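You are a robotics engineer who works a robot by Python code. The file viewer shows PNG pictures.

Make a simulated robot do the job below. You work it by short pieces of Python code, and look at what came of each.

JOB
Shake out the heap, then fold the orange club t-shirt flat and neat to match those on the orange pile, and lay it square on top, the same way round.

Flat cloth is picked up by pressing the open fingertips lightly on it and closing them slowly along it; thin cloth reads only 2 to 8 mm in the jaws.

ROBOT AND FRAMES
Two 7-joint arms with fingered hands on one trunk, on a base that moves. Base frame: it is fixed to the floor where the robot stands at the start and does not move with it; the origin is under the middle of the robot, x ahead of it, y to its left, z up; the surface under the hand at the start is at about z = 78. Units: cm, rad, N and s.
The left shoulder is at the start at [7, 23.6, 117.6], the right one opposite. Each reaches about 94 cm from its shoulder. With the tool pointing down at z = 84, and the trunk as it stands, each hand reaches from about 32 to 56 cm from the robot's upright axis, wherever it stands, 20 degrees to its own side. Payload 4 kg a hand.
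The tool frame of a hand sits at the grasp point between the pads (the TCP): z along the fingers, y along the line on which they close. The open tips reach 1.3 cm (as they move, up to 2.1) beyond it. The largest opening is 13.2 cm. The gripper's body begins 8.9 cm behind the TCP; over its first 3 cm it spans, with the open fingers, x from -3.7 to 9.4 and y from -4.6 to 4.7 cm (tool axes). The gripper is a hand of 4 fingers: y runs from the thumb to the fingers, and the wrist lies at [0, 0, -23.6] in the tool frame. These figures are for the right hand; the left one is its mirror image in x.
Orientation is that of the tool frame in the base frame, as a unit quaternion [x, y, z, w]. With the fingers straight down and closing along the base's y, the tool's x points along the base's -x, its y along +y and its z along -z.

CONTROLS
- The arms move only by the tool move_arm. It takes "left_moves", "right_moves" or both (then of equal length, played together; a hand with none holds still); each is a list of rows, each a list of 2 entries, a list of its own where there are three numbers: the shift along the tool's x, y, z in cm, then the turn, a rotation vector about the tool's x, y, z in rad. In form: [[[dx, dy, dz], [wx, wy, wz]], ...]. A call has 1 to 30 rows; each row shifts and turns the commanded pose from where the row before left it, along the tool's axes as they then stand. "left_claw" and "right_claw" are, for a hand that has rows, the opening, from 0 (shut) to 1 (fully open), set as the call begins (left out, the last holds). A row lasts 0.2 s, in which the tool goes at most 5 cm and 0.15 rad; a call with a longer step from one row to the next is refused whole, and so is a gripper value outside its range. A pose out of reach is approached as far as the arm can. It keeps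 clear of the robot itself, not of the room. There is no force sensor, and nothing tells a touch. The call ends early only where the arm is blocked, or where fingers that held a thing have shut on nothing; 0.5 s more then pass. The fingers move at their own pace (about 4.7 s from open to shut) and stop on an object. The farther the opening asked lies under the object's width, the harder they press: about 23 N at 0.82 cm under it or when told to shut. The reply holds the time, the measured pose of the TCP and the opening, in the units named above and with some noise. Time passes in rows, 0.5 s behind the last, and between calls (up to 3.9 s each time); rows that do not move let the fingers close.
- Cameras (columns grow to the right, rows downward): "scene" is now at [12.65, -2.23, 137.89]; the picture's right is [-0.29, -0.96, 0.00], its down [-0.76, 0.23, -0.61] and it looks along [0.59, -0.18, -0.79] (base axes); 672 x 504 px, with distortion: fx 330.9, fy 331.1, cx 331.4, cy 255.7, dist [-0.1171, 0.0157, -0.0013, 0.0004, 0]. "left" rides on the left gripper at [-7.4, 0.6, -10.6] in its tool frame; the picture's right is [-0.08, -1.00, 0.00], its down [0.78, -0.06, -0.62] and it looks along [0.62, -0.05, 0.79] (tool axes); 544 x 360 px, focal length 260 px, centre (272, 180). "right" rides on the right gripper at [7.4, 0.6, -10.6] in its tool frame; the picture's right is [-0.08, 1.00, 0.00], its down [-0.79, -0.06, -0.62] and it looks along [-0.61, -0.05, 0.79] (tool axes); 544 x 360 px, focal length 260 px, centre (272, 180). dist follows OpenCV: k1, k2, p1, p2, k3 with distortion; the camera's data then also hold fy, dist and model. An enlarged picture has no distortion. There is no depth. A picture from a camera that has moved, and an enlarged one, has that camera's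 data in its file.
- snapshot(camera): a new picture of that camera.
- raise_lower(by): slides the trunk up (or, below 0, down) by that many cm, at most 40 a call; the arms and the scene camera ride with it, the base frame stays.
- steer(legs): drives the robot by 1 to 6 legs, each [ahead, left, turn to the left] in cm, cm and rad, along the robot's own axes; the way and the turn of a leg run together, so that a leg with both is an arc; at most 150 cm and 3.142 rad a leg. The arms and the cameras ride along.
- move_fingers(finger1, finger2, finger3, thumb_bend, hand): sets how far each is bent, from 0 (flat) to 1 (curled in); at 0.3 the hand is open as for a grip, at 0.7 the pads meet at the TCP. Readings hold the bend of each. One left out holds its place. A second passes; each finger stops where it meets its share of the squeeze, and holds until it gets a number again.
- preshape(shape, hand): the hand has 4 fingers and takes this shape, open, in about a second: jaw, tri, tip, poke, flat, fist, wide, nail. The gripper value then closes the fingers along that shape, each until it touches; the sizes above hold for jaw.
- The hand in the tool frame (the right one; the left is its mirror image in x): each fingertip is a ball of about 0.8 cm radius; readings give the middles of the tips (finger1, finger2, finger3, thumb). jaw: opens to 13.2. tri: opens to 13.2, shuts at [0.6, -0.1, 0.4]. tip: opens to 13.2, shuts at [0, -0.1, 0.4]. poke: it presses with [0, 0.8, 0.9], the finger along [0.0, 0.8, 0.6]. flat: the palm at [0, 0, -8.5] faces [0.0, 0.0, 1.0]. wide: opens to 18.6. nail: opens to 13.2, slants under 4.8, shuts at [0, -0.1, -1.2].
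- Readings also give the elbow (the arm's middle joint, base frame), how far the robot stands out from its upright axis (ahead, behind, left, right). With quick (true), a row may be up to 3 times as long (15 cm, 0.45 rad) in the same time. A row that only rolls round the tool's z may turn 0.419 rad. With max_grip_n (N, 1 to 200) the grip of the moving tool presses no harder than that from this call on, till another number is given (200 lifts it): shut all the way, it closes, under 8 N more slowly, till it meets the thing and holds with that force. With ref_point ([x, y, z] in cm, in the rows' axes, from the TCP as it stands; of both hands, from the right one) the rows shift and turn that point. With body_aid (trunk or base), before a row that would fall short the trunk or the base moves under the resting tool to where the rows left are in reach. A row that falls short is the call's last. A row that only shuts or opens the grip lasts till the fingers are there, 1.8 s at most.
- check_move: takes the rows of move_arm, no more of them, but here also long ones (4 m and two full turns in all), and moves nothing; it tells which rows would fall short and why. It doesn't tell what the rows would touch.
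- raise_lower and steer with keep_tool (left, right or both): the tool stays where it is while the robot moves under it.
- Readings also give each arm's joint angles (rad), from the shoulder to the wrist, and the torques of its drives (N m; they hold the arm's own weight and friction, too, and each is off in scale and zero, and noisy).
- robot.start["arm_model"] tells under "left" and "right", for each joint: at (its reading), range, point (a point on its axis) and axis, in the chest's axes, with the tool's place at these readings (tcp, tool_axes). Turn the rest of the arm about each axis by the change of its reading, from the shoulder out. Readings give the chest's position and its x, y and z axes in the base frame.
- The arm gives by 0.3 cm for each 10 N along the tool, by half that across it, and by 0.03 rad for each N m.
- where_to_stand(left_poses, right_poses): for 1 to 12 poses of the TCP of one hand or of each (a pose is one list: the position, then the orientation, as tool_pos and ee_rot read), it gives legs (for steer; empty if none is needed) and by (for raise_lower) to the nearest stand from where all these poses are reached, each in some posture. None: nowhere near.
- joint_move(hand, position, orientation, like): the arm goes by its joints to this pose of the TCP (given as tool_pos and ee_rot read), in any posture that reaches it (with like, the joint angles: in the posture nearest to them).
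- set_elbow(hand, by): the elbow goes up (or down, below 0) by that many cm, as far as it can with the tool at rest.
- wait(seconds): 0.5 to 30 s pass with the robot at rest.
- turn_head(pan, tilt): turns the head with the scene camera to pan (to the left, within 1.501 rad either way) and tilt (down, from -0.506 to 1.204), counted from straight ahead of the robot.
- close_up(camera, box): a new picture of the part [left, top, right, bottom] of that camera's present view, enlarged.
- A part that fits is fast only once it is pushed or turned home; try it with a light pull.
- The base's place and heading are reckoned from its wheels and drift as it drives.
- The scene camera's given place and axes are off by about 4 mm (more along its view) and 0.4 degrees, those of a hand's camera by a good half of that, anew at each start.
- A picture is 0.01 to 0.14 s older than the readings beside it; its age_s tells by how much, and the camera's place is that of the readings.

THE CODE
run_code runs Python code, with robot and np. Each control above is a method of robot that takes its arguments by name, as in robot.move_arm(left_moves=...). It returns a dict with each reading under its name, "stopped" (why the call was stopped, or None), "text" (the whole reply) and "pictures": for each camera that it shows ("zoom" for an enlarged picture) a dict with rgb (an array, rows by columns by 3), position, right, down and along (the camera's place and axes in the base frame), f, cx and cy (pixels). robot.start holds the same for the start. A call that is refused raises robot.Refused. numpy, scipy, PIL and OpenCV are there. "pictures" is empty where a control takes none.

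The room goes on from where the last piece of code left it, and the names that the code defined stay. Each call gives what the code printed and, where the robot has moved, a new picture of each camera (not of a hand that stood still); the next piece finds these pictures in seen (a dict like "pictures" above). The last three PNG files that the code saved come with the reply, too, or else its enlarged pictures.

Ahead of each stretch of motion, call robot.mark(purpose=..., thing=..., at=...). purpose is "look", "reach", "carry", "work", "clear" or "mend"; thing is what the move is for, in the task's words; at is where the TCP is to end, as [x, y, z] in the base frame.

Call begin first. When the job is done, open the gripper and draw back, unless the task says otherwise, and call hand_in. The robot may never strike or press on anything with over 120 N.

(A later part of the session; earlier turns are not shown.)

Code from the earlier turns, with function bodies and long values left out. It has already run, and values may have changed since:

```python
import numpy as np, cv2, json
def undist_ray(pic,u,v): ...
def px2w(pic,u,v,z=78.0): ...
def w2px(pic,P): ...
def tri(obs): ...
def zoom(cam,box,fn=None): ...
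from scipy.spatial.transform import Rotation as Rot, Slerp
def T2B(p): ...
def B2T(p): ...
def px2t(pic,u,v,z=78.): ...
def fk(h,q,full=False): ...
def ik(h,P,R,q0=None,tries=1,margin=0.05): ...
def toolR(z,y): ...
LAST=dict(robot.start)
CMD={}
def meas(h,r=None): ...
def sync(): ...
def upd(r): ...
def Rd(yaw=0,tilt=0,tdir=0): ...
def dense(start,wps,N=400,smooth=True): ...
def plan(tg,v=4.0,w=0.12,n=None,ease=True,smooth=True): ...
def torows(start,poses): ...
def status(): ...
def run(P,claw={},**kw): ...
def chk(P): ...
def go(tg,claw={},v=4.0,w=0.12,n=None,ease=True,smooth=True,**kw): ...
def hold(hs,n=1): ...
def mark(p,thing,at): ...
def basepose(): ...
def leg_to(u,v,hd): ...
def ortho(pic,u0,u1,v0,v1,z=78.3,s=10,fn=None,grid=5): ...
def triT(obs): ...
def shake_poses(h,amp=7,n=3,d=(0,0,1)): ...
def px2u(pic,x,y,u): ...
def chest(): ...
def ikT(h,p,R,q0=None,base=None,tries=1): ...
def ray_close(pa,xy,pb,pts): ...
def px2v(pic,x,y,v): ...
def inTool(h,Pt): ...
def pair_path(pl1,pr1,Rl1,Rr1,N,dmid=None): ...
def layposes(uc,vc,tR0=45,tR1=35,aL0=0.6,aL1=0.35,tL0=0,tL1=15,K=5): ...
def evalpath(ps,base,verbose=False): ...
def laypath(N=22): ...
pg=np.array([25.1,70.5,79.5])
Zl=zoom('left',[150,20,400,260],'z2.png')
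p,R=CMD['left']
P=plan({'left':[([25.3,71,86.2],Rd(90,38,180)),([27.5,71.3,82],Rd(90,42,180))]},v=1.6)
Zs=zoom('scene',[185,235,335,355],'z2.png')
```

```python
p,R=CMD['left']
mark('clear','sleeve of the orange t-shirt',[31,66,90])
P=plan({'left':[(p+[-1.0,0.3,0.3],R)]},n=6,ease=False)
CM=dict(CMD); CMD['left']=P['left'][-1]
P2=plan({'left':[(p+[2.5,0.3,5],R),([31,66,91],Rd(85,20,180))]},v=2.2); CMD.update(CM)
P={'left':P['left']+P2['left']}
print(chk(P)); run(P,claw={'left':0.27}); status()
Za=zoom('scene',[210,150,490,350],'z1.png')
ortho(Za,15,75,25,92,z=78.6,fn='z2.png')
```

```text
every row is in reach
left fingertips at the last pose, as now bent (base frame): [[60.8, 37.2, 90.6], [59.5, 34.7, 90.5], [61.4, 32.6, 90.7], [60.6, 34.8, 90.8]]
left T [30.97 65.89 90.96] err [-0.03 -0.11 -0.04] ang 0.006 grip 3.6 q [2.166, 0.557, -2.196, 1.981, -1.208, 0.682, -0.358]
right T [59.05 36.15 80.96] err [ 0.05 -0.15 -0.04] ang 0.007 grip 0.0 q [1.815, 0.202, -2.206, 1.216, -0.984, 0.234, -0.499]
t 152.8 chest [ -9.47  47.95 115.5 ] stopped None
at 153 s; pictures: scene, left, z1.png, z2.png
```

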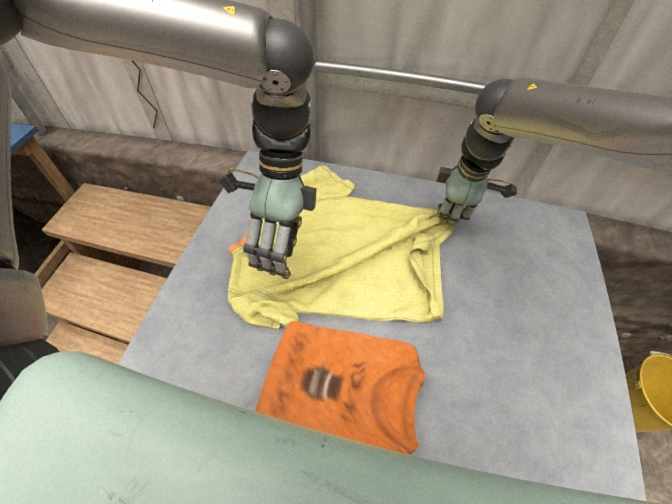

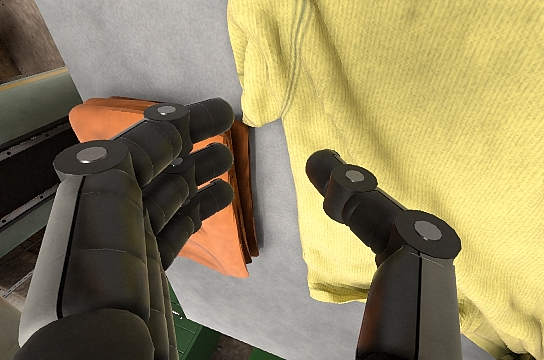

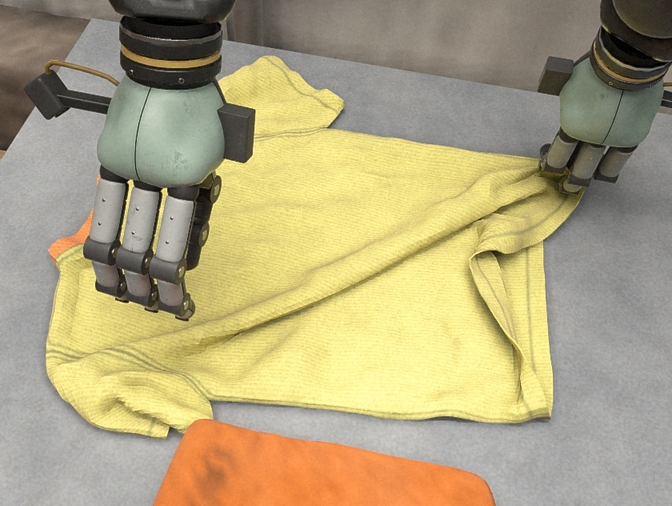

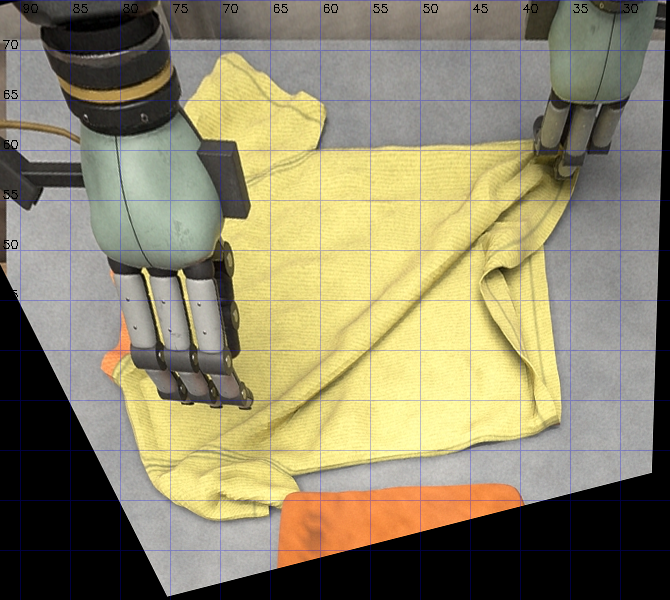

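```python
pg=np.array([33.0,38.6,79.55]); Rg=Rd(100)
P=plan({'left':[([32.5,46,87],Rd(96,5,180)),(pg+[0,0,3],Rg),(pg,Rg)]},v=3.0)
print(len(P['left']),chk(P))
mark('mend','near hem corner of the orange t-shirt',pg)
run(P,claw={'left':0.2}); status(); print(LAST['left_fingertips'])
Zl=zoom('left',[150,20,400,260],'z2.png')
```

```text
13 every row is in reach
left fingertips at the last pose, as now bent (base frame): [[64.7, 9.6, 79.0], [65.5, 7.4, 78.9], [66.4, 5.3, 79.1], [70.5, 9.5, 79.3]]
left T [33.03 38.39 79.94] err [ 0.03 -0.21  0.39] ang 0.007 grip 2.82 q [1.869, -0.136, -2.03, 1.672, -1.049, 0.236, 0.408]
right T [59.03 36.09 81.  ] err [ 0.03 -0.21  0.  ] ang 0.007 grip 0.0 q [1.813, 0.202, -2.208, 1.215, -0.984, 0.234, -0.499]
t 155.8 chest [ -9.59  47.83 115.52] stopped None
[[-2.31, 2.12, 0.5], [-0.03, 2.15, 0.49], [2.26, 2.12, 0.48], [0.04, -2.24, 0.32]]
at 156 s; pictures: scene, left, z2.png
```

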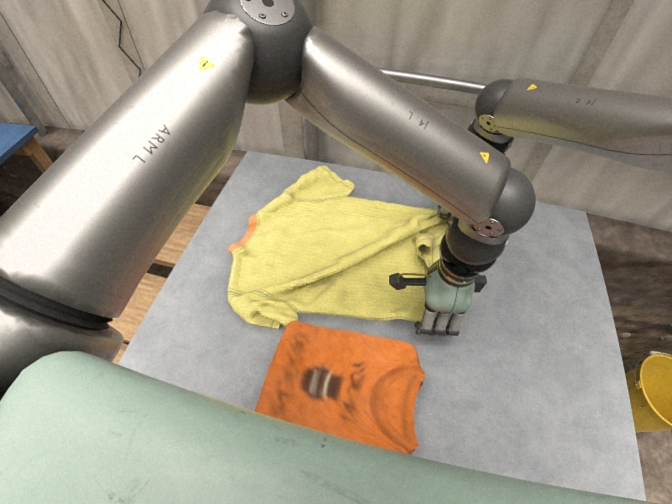

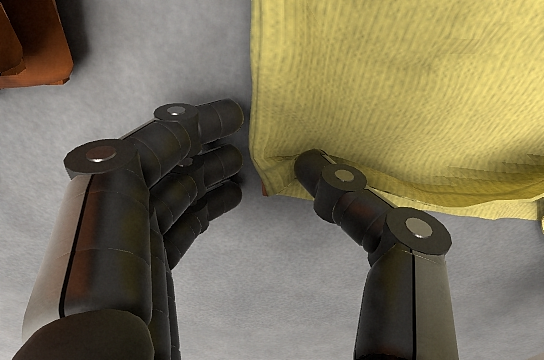

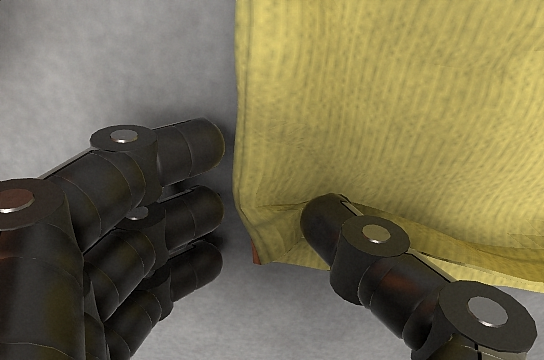

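```python
p,R=CMD['left']
run({'left':[(p+[0,0,0.27],R)]*8},claw={'left':0.0}); status(); print(LAST['left_fingertips'])
Zl=zoom('left',[150,20,400,260],'z2.png')
P=plan({'left':[([32.3,38.3,81.6],Rd(98,6,180)),([29.5,37.5,81.8],Rd(92,14,180))]},v=1.3)
print(chk(P)); run(P); status(); print(LAST['left_fingertips'])
Za=zoom('scene',[210,150,490,350],'z1.png')
```

```text
left T [32.99 38.35 80.06] err [-0.01 -0.25  0.24] ang 0.005 grip 0.0 q [1.871, -0.133, -2.026, 1.674, -1.049, 0.241, 0.405]
right T [59.06 36.06 80.99] err [ 0.06 -0.24 -0.01] ang 0.004 grip 0.0 q [1.813, 0.202, -2.206, 1.215, -0.984, 0.234, -0.499]
t 158.3 chest [ -9.55  47.79 115.5 ] stopped None
[[-2.31, 0.07, 0.42], [0.03, 0.4, 0.52], [2.24, 0.06, 0.53], [0.03, -1.35, 0.28]]
every row is in reach
left fingertips at the last pose, as now bent (base frame): [[64.9, 9.0, 81.6], [63.9, 6.4, 81.3], [66.1, 4.6, 81.6], [65.4, 6.8, 81.4]]
left T [29.51 37.44 81.82] err [ 0.01 -0.06  0.02] ang 0.005 grip 0.0 q [1.855, -0.133, -1.997, 1.585, -1.058, 0.513, 0.202]
right T [59.09 36.03 80.94] err [ 0.09 -0.27 -0.06] ang 0.004 grip 0.0 q [1.815, 0.202, -2.206, 1.218, -0.984, 0.234, -0.499]
t 161.3 chest [ -9.45  47.78 115.49] stopped None
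[[-2.32, -0.86, -0.01], [-0.01, 0.92, 0.85], [2.3, -0.9, -0.02], [0.02, -0.56, 0.12]]
at 162 s; pictures: scene, left, z2.png, z1.png
```

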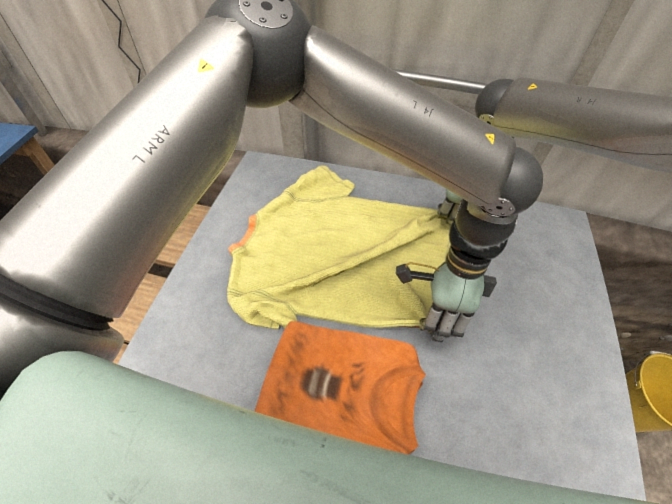

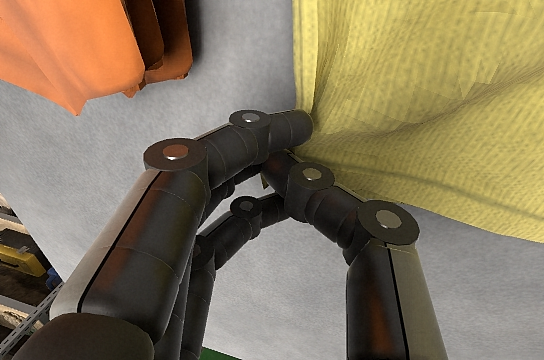

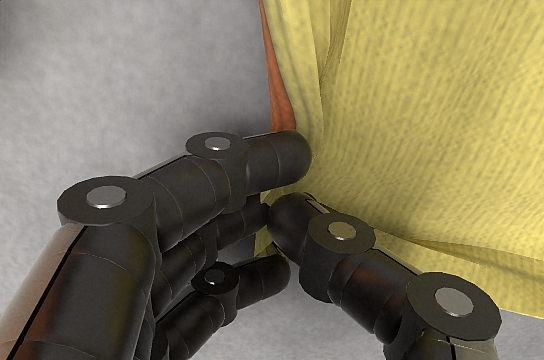

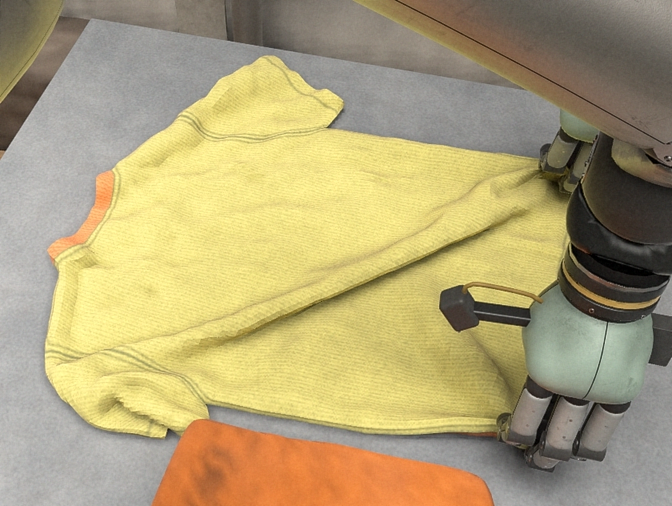

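```python
pl,Rl=CMD['left']; pr,Rr=CMD['right']
mark('mend','hem of the orange t-shirt',[28.2,36,81])
go({'left':[([28.2,36.0,81.0],Rd(90,18,180))],'right':[([57.7,36.6,81.0],Rr)]},n=5)
status()
Za=zoom('scene',[210,150,490,350],'z1.png')
ortho(Za,15,75,25,92,z=78.8,fn='z2.png')
```

```text
left T [28.18 36.02 80.99] err [-0.02  0.02 -0.01] ang 0.005 grip 0.0 q [1.822, -0.182, -2.007, 1.515, -1.054, 0.579, 0.15]
right T [57.8  36.54 80.91] err [ 0.1  -0.06 -0.09] ang 0.004 grip 0.0 q [1.822, 0.22, -2.19, 1.279, -0.993, 0.201, -0.466]
t 164.8 chest [ -9.45  47.79 115.49] stopped None
at 165 s; pictures: scene, right, left, z1.png, z2.png
```

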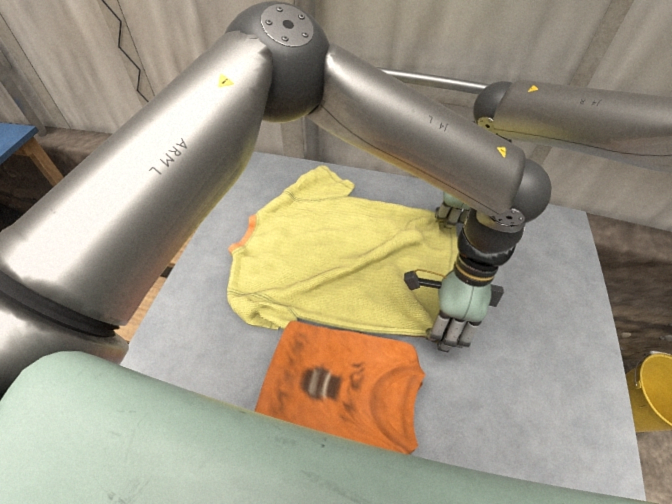

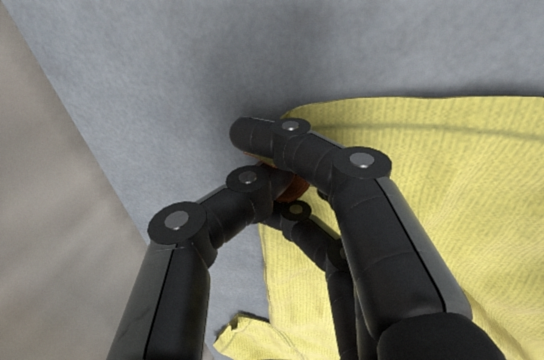

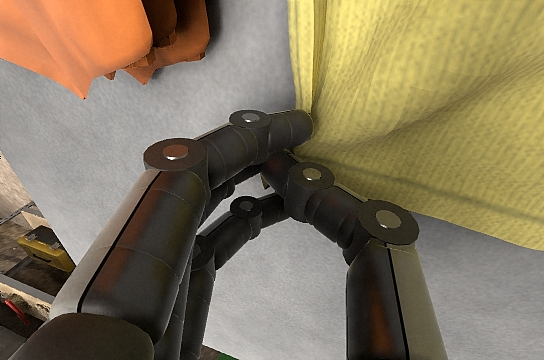

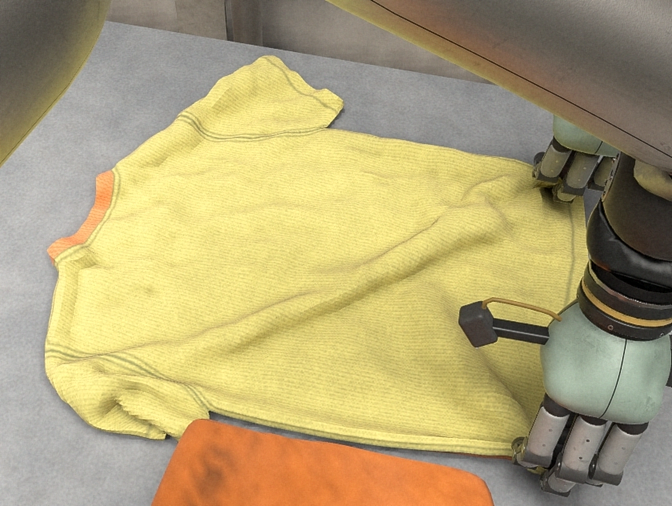

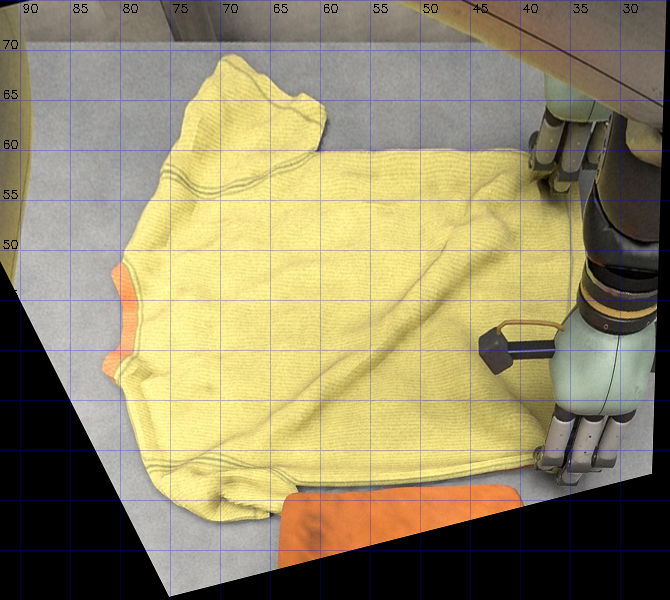

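```python
p,R=CMD['left']
mark('clear','near hem corner of the orange t-shirt',[29,37,88])
P={'left':[(p+[0,0,0],R)]*6}
P['left']+=plan({'left':[(p+[0.3,-0.5,3],R),(p+[1,1.0,8],Rd(90,10,180))]},v=2.2)['left']
run(P,claw={'left':0.24}); status()
```

```text
left T [29.23 36.94 88.98] err [ 0.03 -0.06 -0.02] ang 0.006 grip 3.26 q [2.004, -0.113, -1.897, 1.663, -1.114, 0.562, 0.234]
right T [57.84 36.49 80.92] err [ 0.14 -0.11 -0.08] ang 0.004 grip 0.0 q [1.822, 0.22, -2.192, 1.281, -0.991, 0.201, -0.466]
t 168.3 chest [ -9.45  47.76 115.52] stopped None
at 168 s; pictures: scene, left
```

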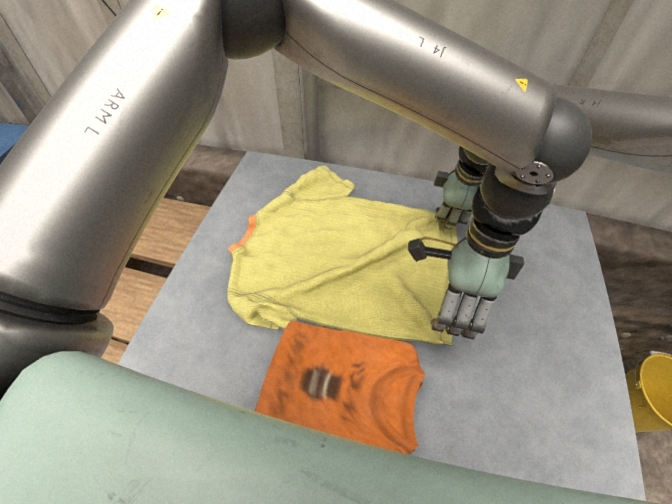

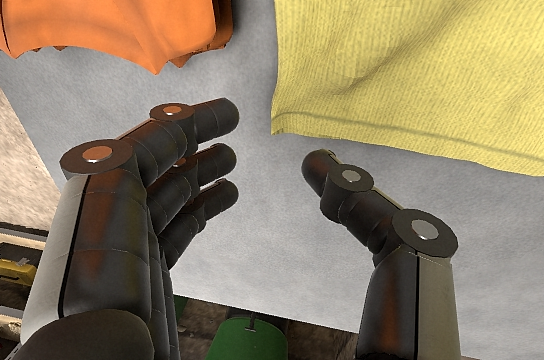

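```python
for bu in (-4,-5,-6):
    print(bu,ikT('left',[68.3,69.3,79.8],Rd(90),base=(bu,48,0,115.5)),ikT('left',[68.3,69.3,79.8],Rd(90,4,0),base=(bu,48,0,115.5))[0],ikT('left',[37,69.3,81.5],Rd(90,20,0),base=(bu,48,0,115.5)),ikT('right',[46,36.5,81.3],Rd(90,25,0),base=(bu,48,0,115.5))[0])
print(px2t(seen['left'],271,134,78.6))
P=plan({'left':[([61,69.5,88],Rd(90,5,0))]},v=4)
print(len(P['left']),chk(P))
mark('reach','far sleeve of the orange t-shirt',[68.3,69.3,79.8])
run(P,claw={'left':0.2})
r=upd(robot.steer(legs=[[6,0,0]],keep_tool='right')); print(r['stopped'],basepose()); sync(); status()
```

```text
-4 (np.float64(0.001719658881492522), array([ 1.62,  0.  , -2.52,  0.44, -1.09,  0.85, -0.94])) 0.00017642003762348828 (np.float64(0.1253654049281671), array([ 1.61,  0.91, -1.8 ,  2.46, -1.42, -0.48, -0.03])) 0.00042303269394010725
-5 (np.float64(0.6710481256275451), array([ 1.6 , -0.01, -2.52,  0.4 , -1.09,  0.85, -0.95])) 0.0008710163851850144 (np.float64(0.00020732197137112772), array([ 2.01,  0.77, -2.29,  2.45, -1.06, -0.44, -0.03])) 0.0004466531123203244
-6 (np.float64(1.3511178552143444), array([ 1.6 , -0.01, -2.52,  0.39, -1.08,  0.85, -0.94])) 0.0003640353411399174 (np.float64(0.0003275061951760583), array([ 1.98,  0.78, -2.25,  2.41, -1.08, -0.42, -0.06])) 0.00024954652763402676
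[27.59 33.1  78.6 ]
14 every row is in reach
left fingertips at the last pose, as now bent (base frame): [[85.8, 46.4, 87.2], [86.2, 44.2, 87.2], [86.8, 42.0, 87.3], [91.0, 45.2, 87.9]]
None (np.float64(-3.787620726518598), np.float64(47.55617761376588), np.float64(0.019663051904277026))
left T [67.18 69.31 87.89] err [0. 0. 0.] ang 0.000 grip 2.62 q [1.881, 0.264, -2.231, 0.974, -1.171, 0.503, -0.829]
right T [57.92 36.55 80.94] err [0. 0. 0.] ang 0.000 grip 0.0 q [1.861, 0.328, -2.145, 1.574, -1.023, 0.068, -0.332]
t 174.3 chest [ -3.29  47.91 115.5 ] stopped None
at 174 s; pictures: scene, left
```

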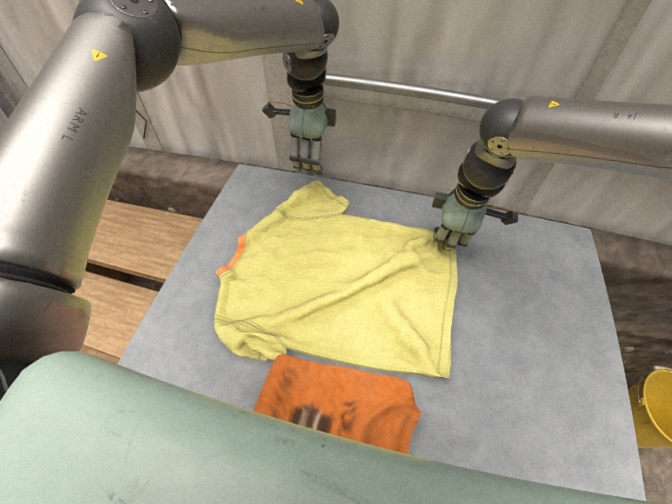

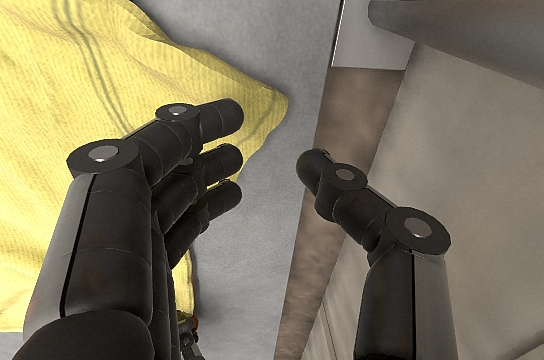

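```python
Za=zoom('scene',[200,165,480,390],'z1.png')
ortho(Za,15,75,25,92,z=78.8,fn='z2.png')
Zl=zoom('left',[170,20,340,200],'z3.png')
s=seen['scene']
print([px2t(s,*p,78.2) for p in [(591,228),(236,165)]])
print('sleeve corner',triT([(s,318,180),(seen['left'],288,98)]),px2t(seen['left'],288,98,78.8),px2t(s,318,180,78.8))
```

```text
[array([72.  ,  0.21, 78.2 ]), array([71.03, 92.18, 78.2 ])]
sleeve corner (array([69.51, 69.02, 78.74]), array([0.36, 0.36])) [69.27 69.35 78.8 ] [69.79 68.79 78.8 ]
at 174 s; pictures: z1.png, z2.png, z3.png
```

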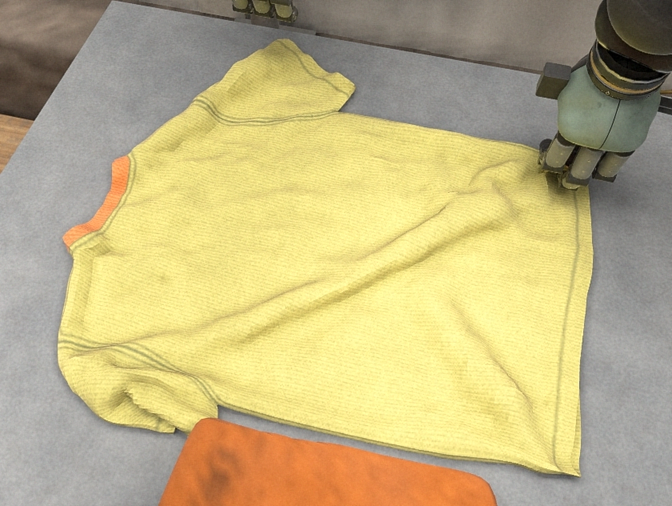

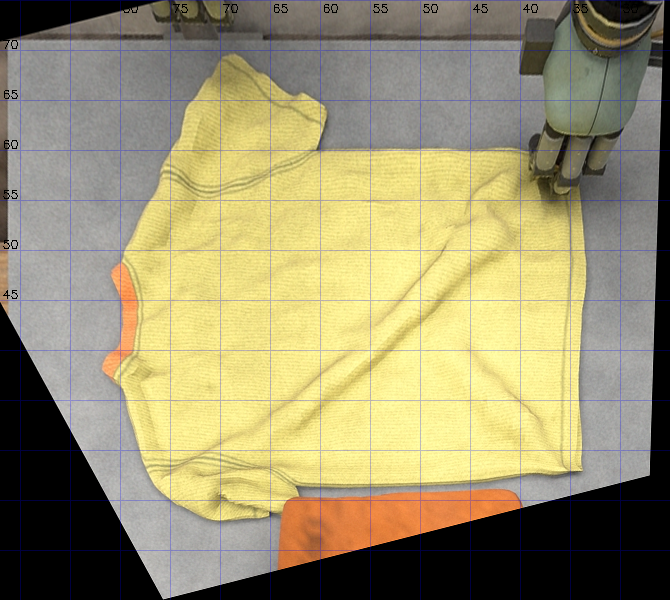

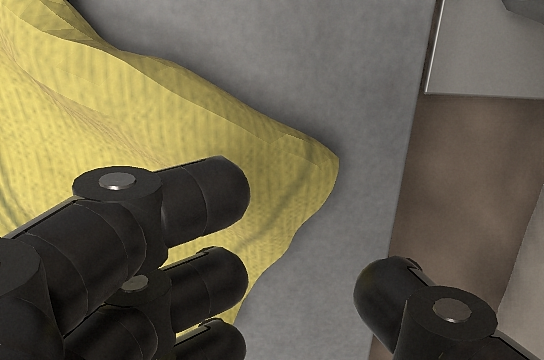

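```python
pg=np.array([66.5,69.3,79.85]); Rg=Rd(90,0,0)
P=plan({'left':[(pg,Rg)]},v=2.2)
print(chk(P))
mark('reach','far sleeve of the orange t-shirt',pg)
run(P); status(); print(LAST['left_fingertips'])
Zl=zoom('left',[150,20,400,260],'z2.png')
```

```text
every row is in reach
left fingertips at the last pose, as now bent (base frame): [[91.3, 47.6, 79.4], [91.8, 45.4, 79.4], [92.3, 43.1, 79.4], [96.1, 46.3, 79.5]]
left T [66.6  69.3  80.06] err [0.1  0.   0.21] ang 0.007 grip 2.65 q [1.696, 0.178, -2.241, 0.752, -1.175, 0.545, -0.925]
right T [57.88 36.54 80.99] err [-0.04 -0.01  0.05] ang 0.000 grip 0.0 q [1.859, 0.328, -2.147, 1.573, -1.023, 0.068, -0.332]
t 176.0 chest [ -3.34  47.89 115.57] stopped None
[[-2.27, 2.18, 0.5], [0.03, 2.04, 0.55], [2.32, 2.12, 0.5], [0.0, -2.33, 0.36]]
at 176 s; pictures: scene, left, z2.png
```

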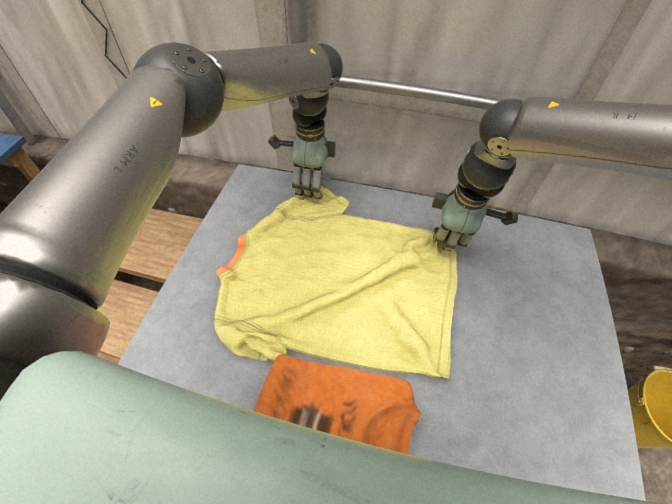

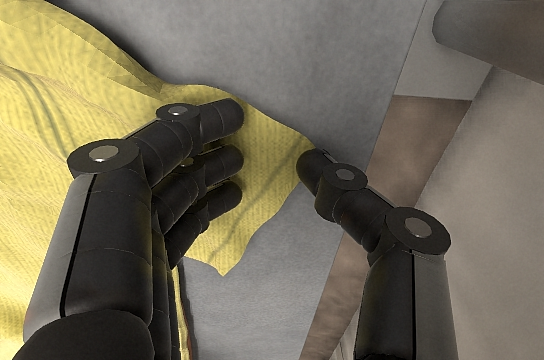

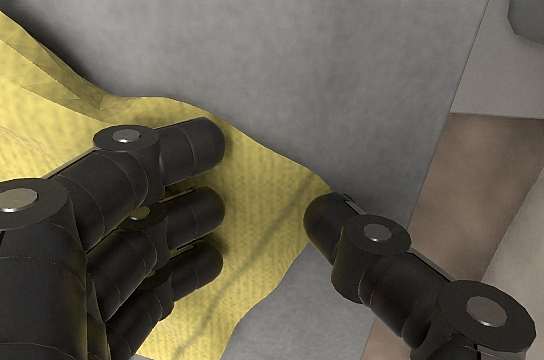

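```python
run(hold(['left'],8),claw={'left':0.0}); status(); print(LAST['left_fingertips'])
p,R=CMD['left']
mark('work','far side of the orange t-shirt',[38.5,69.3,81.8])
go({'left':[(p+[-0.3,0,2.5],R)]},n=3,ease=False); print(LAST['left_fingertips'])
Zl=zoom('left',[150,20,400,260],'z2.png')
Za=zoom('scene',[260,160,380,250],'z1.png')
```

```text
left T [66.64 69.27 80.07] err [ 0.14 -0.03  0.22] ang 0.007 grip 0.0 q [1.698, 0.18, -2.241, 0.754, -1.175, 0.545, -0.925]
right T [57.9  36.54 80.96] err [-0.02 -0.02  0.02] ang 0.000 grip 0.0 q [1.859, 0.328, -2.147, 1.573, -1.023, 0.068, -0.332]
t 179.5 chest [ -3.32  47.87 115.55] stopped None
[[-2.28, -1.12, -0.11], [-0.01, 1.21, 0.44], [2.28, -0.41, 0.04], [-0.08, -0.47, 0.23]]
[[-2.28, -1.12, -0.11], [0.01, 1.31, 0.59], [2.27, -0.44, 0.03], [0.07, -0.32, 0.19]]
at 181 s; pictures: scene, left, z2.png, z1.png
```

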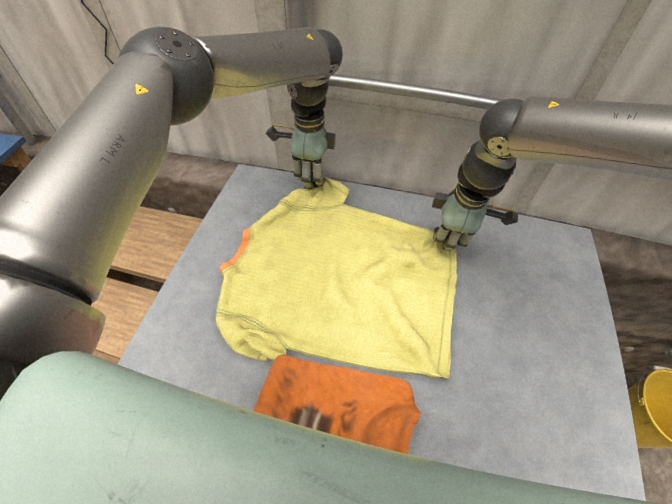

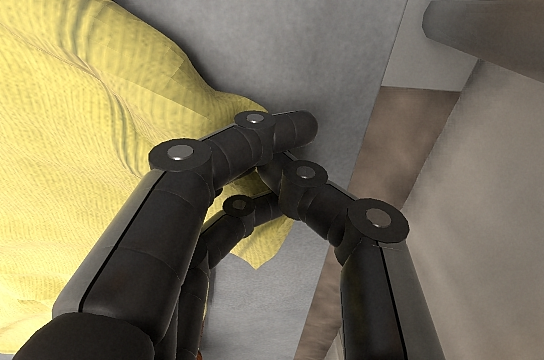

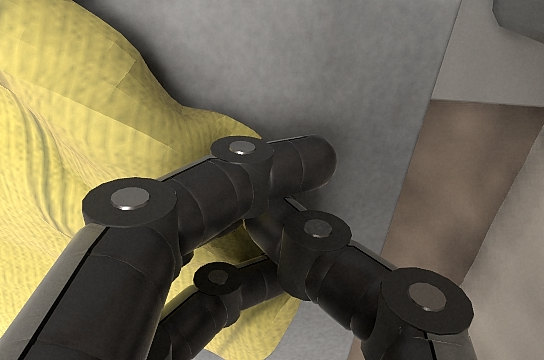

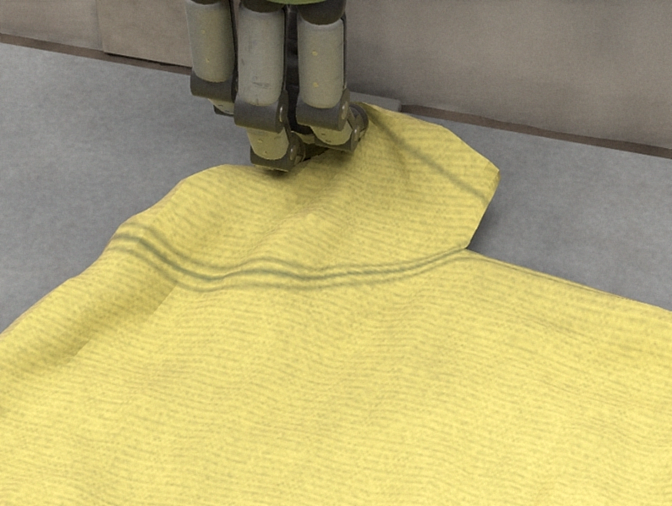

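```python
Za=zoom('scene',[200,165,480,390],'z1.png')
ortho(Za,15,75,25,92,z=78.8,fn='z2.png'); status()
```

```text
left T [66.3  69.3  82.39] err [0.1  0.   0.04] ang 0.008 grip 0.0 q [1.745, 0.206, -2.22, 0.812, -1.208, 0.536, -0.92]
right T [57.92 36.55 80.95] err [0.   0.   0.01] ang 0.000 grip 0.0 q [1.859, 0.328, -2.147, 1.574, -1.023, 0.068, -0.332]
t 180.7 chest [ -3.28  47.87 115.56] stopped None
at 181 s; pictures: z1.png, z2.png
```

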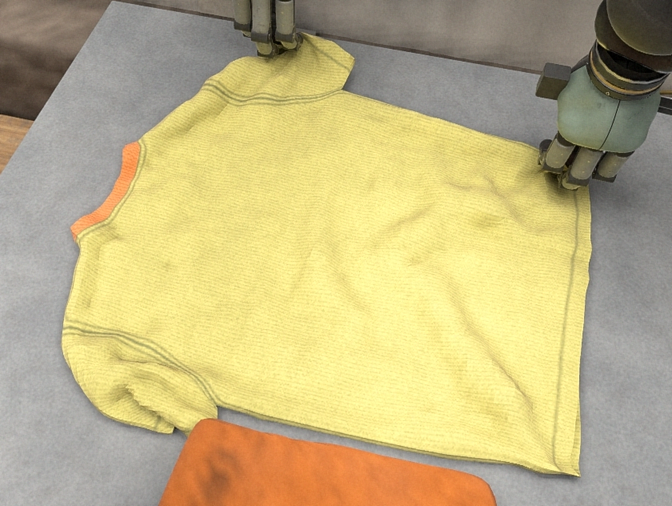

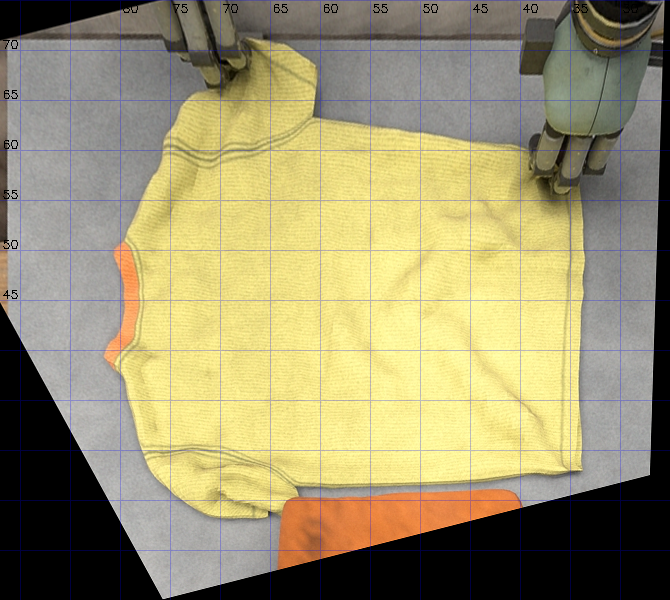

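```python
def arc(h,p1,R1,H,N):
    p0,R0=CMD[h]; p1=np.array(p1,float); sl=Slerp([0,1],Rot.from_matrix([R0,R1]))
    sp=np.ones(N); sp[0]=sp[-1]=0.5; S=np.cumsum(sp)/sp.sum(); S[-1]=1
    out=[]
    for s in S:
        k=(1-np.cos(np.pi*s))/2; k=0.75*k+0.25*s
        out.append((p0+(p1-p0)*k+np.array([0,0,H*np.sin(np.pi*s)]),sl(s).as_matrix()))
    return out
P={'left':arc('left',[40.4,69.6,82.0],Rd(90,20,0),8.5,18),'right':arc('right',[48.3,36.5,81.4],Rd(90,25,0),3.1,18)}
print(chk(P))
mark('work','far side of the orange t-shirt',[40.4,69.6,82.0])
run(P); status()
Za=zoom('scene',[200,165,480,390],'z1.png')
ortho(Za,15,75,25,92,z=79.3,fn='z2.png')
```

```text
every row is in reach
left fingertips at the last pose, as now bent (base frame): [[68.8, 42.9, 82.4], [67.3, 40.1, 80.9], [69.3, 38.3, 82.0], [68.7, 40.5, 81.9]]
right fingertips at the last pose, as now bent (base frame): [[84.7, 7.7, 81.9], [82.4, 9.5, 80.0], [83.5, 12.1, 81.7], [83.2, 9.7, 81.2]]
left T [40.45 69.57 81.98] err [ 0.05 -0.03 -0.02] ang 0.004 grip 0.0 q [1.88, 0.857, -2.091, 2.391, -1.196, -0.417, -0.11]
right T [48.32 36.43 81.39] err [ 0.02 -0.07 -0.01] ang 0.005 grip 0.0 q [1.908, 0.436, -2.155, 2.112, -1.052, -0.389, 0.024]
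t 185.5 chest [ -3.43  47.93 115.61] stopped None
at 186 s; pictures: scene, right, left, z1.png, z2.png
```

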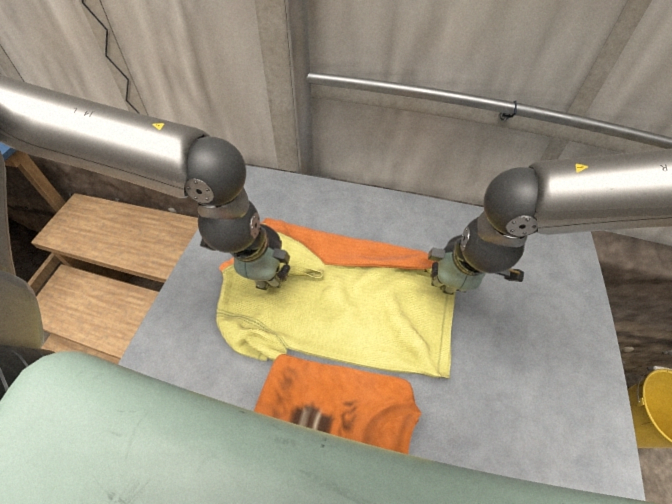

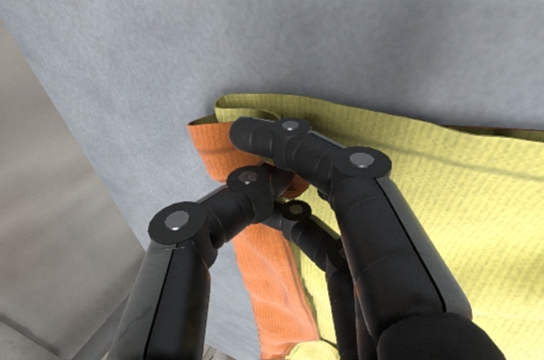

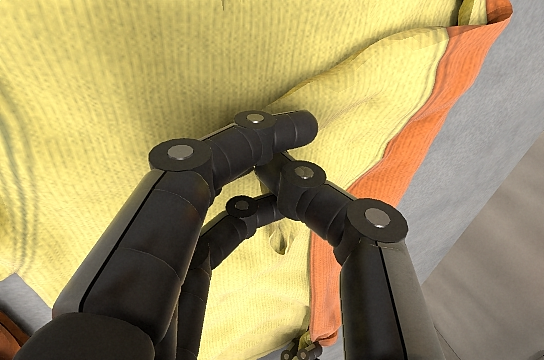

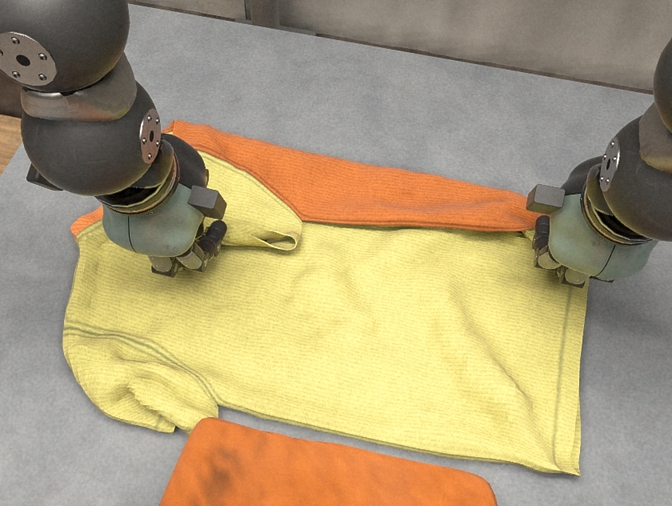

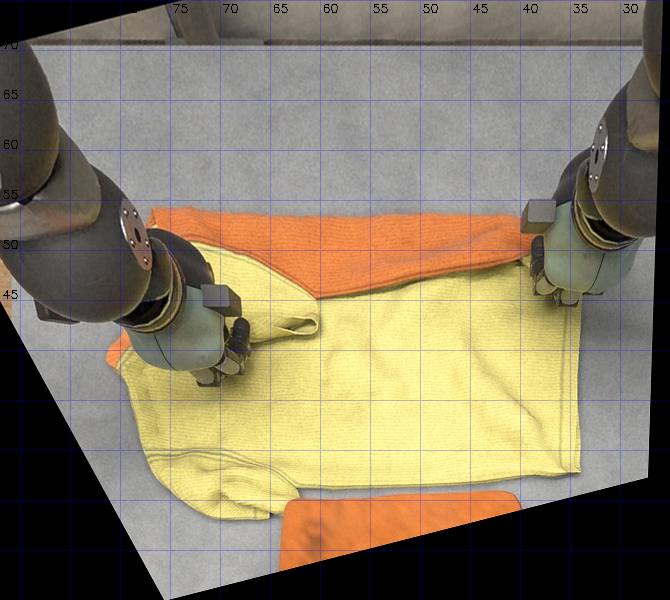

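```python
print('fold at hem',px2t(seen['right'],188,125,79.3),px2t(seen['right'],215,100,79.3),'fold at shoulder',px2t(seen['left'],513,8,79.6))
pl,Rl=CMD['left']; pr,Rr=CMD['right']
go({'right':[(pr+[-0.9,0,-0.2],Rr)]},n=2,ease=False)
pr,Rr=CMD['right']
mark('clear','far side of the orange t-shirt',[42,33,88])
P=plan({'left':[(pl+[-2.3,0,1.2],Rd(90,12,0)),(pl+[-4,1.5,6.5],Rd(90,0,0))],'right':[(pr+[-2.3,-0.3,1.0],Rr),(pr+[-5,-2,6.5],Rd(90,12,0))]},v=1.8)
P={h:[CMD[h]]*6+P[h] for h in P}
print(chk(P)); run(P,claw={'left':0.22,'right':0.22}); status()
Za=zoom('scene',[200,165,480,390],'z1.png')
ortho(Za,15,75,25,92,z=79.3,fn='z2.png')
```

```text
fold at hem [55.23 36.09 79.3 ] [52.65 34.19 79.3 ] fold at shoulder [55.71 76.55 79.6 ]
every row is in reach
left fingertips at the last pose, as now bent (base frame): [[64.6, 43.5, 88.6], [62.7, 40.7, 87.9], [65.3, 38.9, 88.5], [64.3, 41.0, 88.3]]
right fingertips at the last pose, as now bent (base frame): [[79.5, 4.4, 88.0], [76.7, 6.2, 86.5], [78.3, 8.9, 87.9], [77.8, 6.4, 87.6]]
left T [36.47 71.13 88.47] err [ 0.07  0.03 -0.03] ang 0.007 grip 2.99 q [2.119, 0.88, -2.077, 2.316, -1.286, 0.195, -0.194]
right T [42.4  34.46 87.77] err [ 0.   -0.04  0.07] ang 0.005 grip 2.86 q [2.075, 0.548, -2.063, 2.225, -1.15, -0.002, 0.04]
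t 190.4 chest [ -3.46  47.93 115.58] stopped None
at 190 s; pictures: scene, right, left, z1.png, z2.png
```

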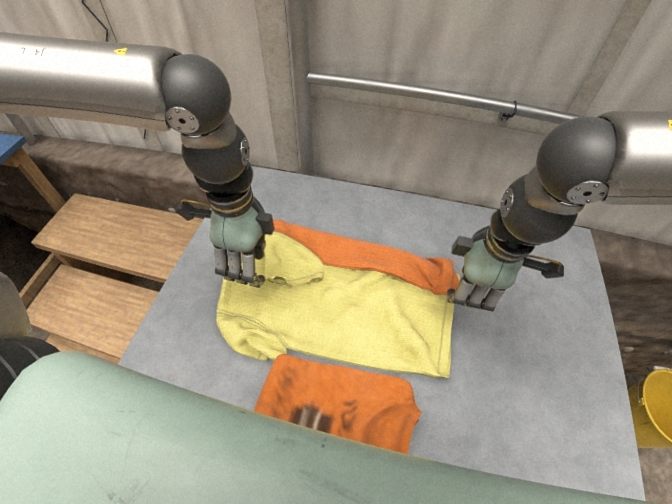

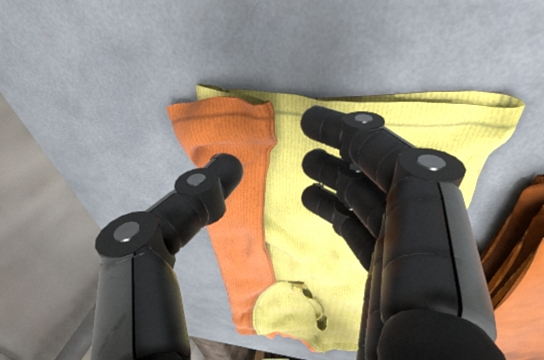

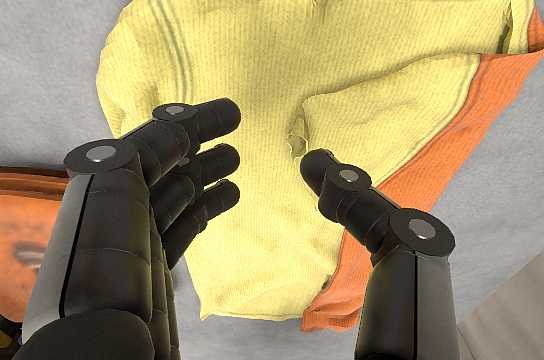

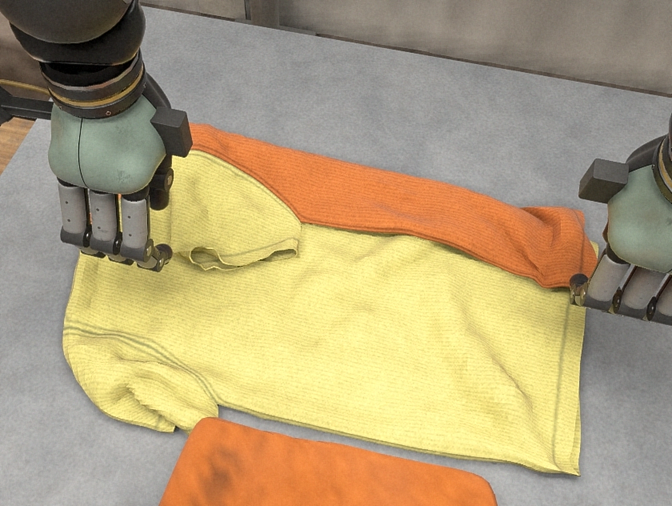

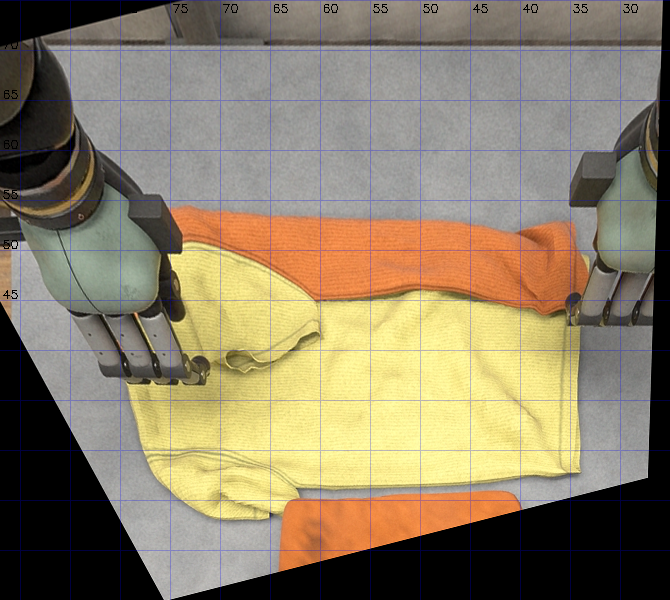

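```python
mark('reach','near sleeve and hem corner of the orange t-shirt',[28.5,36.2,80])
r=upd(robot.steer(legs=[[-10,0,0]])); print(r['stopped'],basepose()); sync(); status()
Za=zoom('scene',[200,150,480,360],'z1.png')
ortho(Za,15,75,25,92,z=78.9,fn='z2.png')
Zl=zoom('left',[170,0,400,220],'z3.png')
```

```text
None (np.float64(-13.893898968462372), np.float64(47.74256456720942), np.float64(0.0769588314173594))
left T [26.43 71.24 88.48] err [0. 0. 0.] ang 0.000 grip 2.99 q [2.117, 0.878, -2.077, 2.313, -1.286, 0.197, -0.194]
right T [32.53 34.5  87.7 ] err [0. 0. 0.] ang 0.000 grip 2.86 q [2.073, 0.548, -2.065, 2.218, -1.152, 0.003, 0.033]
t 192.2 chest [-13.42  47.94 115.57] stopped None
at 192 s; pictures: scene, right, left, z1.png, z2.png, z3.png
```

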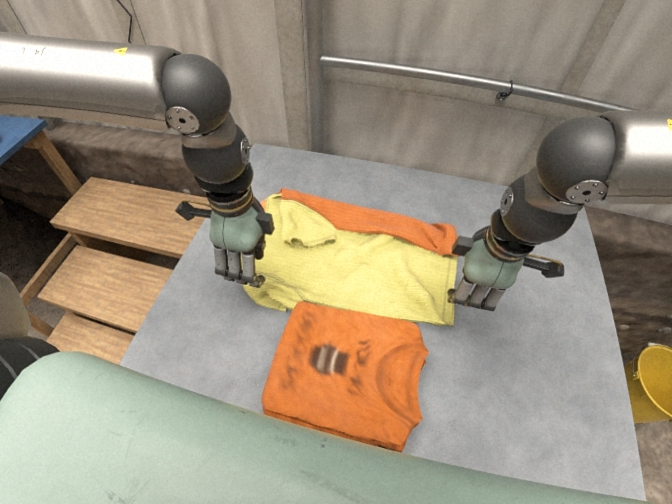

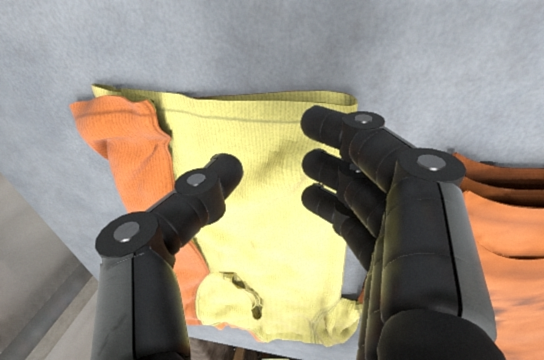

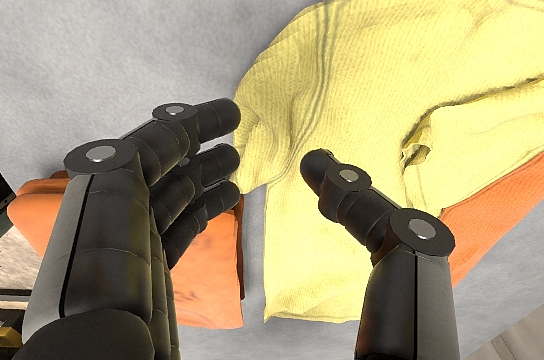

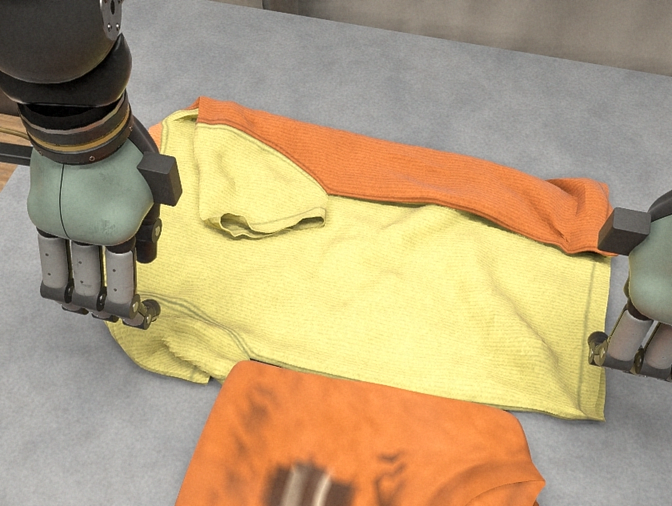

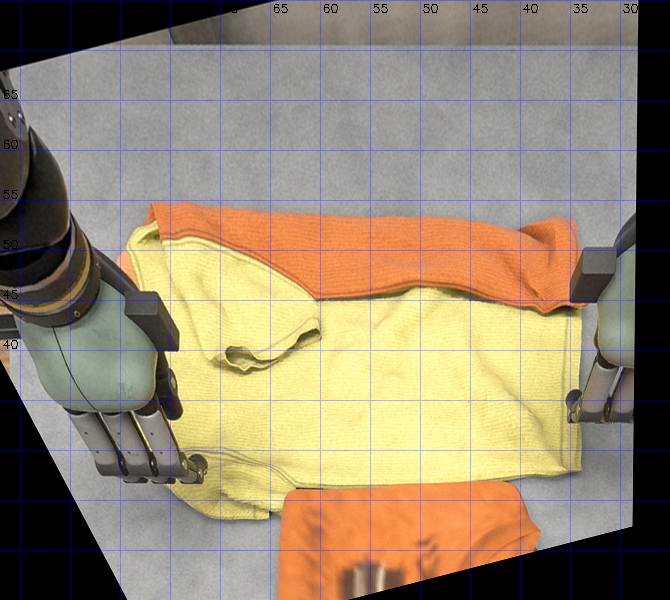

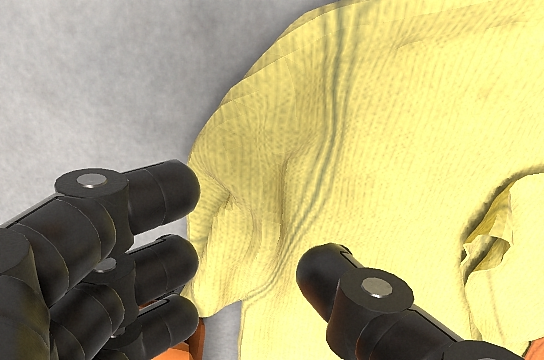

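```python
print('hem corner',px2t(seen['right'],357,104,78.9),'sleeve edge',px2t(Zl,188,160,79),px2t(Zl,215,108,79))
pL=np.array([23.5,69.6,79.85]); pR=np.array([28.5,36.1,79.8]); RL=Rd(88); RR=Rd(106)
P=plan({'left':[(pL+[0.3,0.3,3.5],RL),(pL,RL)],'right':[(pR+[0.5,-0.3,3.5],RR),(pR,RR)]},v=1.9)
print(len(P['left']),chk(P))
run(P); status(); print(LAST['left_fingertips'],LAST['right_fingertips'])
```

```text
hem corner [28.07 34.78 78.9 ] sleeve edge [23.46 70.83 79.  ] [24.68 73.29 79.  ]
7 every row is in reach
left fingertips at the last pose, as now bent (base frame): [[49.2, 38.5, 79.3], [49.5, 36.2, 79.3], [50.0, 34.0, 79.3], [54.2, 37.1, 79.5]]
right fingertips at the last pose, as now bent (base frame): [[63.1, 1.9, 79.3], [62.0, 4.0, 79.3], [61.0, 6.0, 79.3], [66.2, 6.2, 79.4]]
left T [23.5  69.59 79.89] err [ 0.   -0.01  0.04] ang 0.002 grip 2.99 q [1.911, 0.813, -2.159, 2.344, -1.168, -0.065, -0.159]
right T [28.5  36.1  79.83] err [ 0.   -0.    0.03] ang 0.003 grip 2.86 q [1.895, 0.463, -2.121, 2.115, -1.084, 0.051, -0.264]
t 194.0 chest [-13.42  47.94 115.6 ] stopped None
[[-2.33, 2.2, 0.6], [-0.02, 2.32, 0.5], [2.33, 2.18, 0.54], [0.04, -2.35, 0.3]] [[2.39, 2.36, 0.52], [-0.07, 2.33, 0.53], [-2.32, 2.29, 0.45], [-0.07, -2.38, 0.4]]
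at 194 s; pictures: scene, right, left
```

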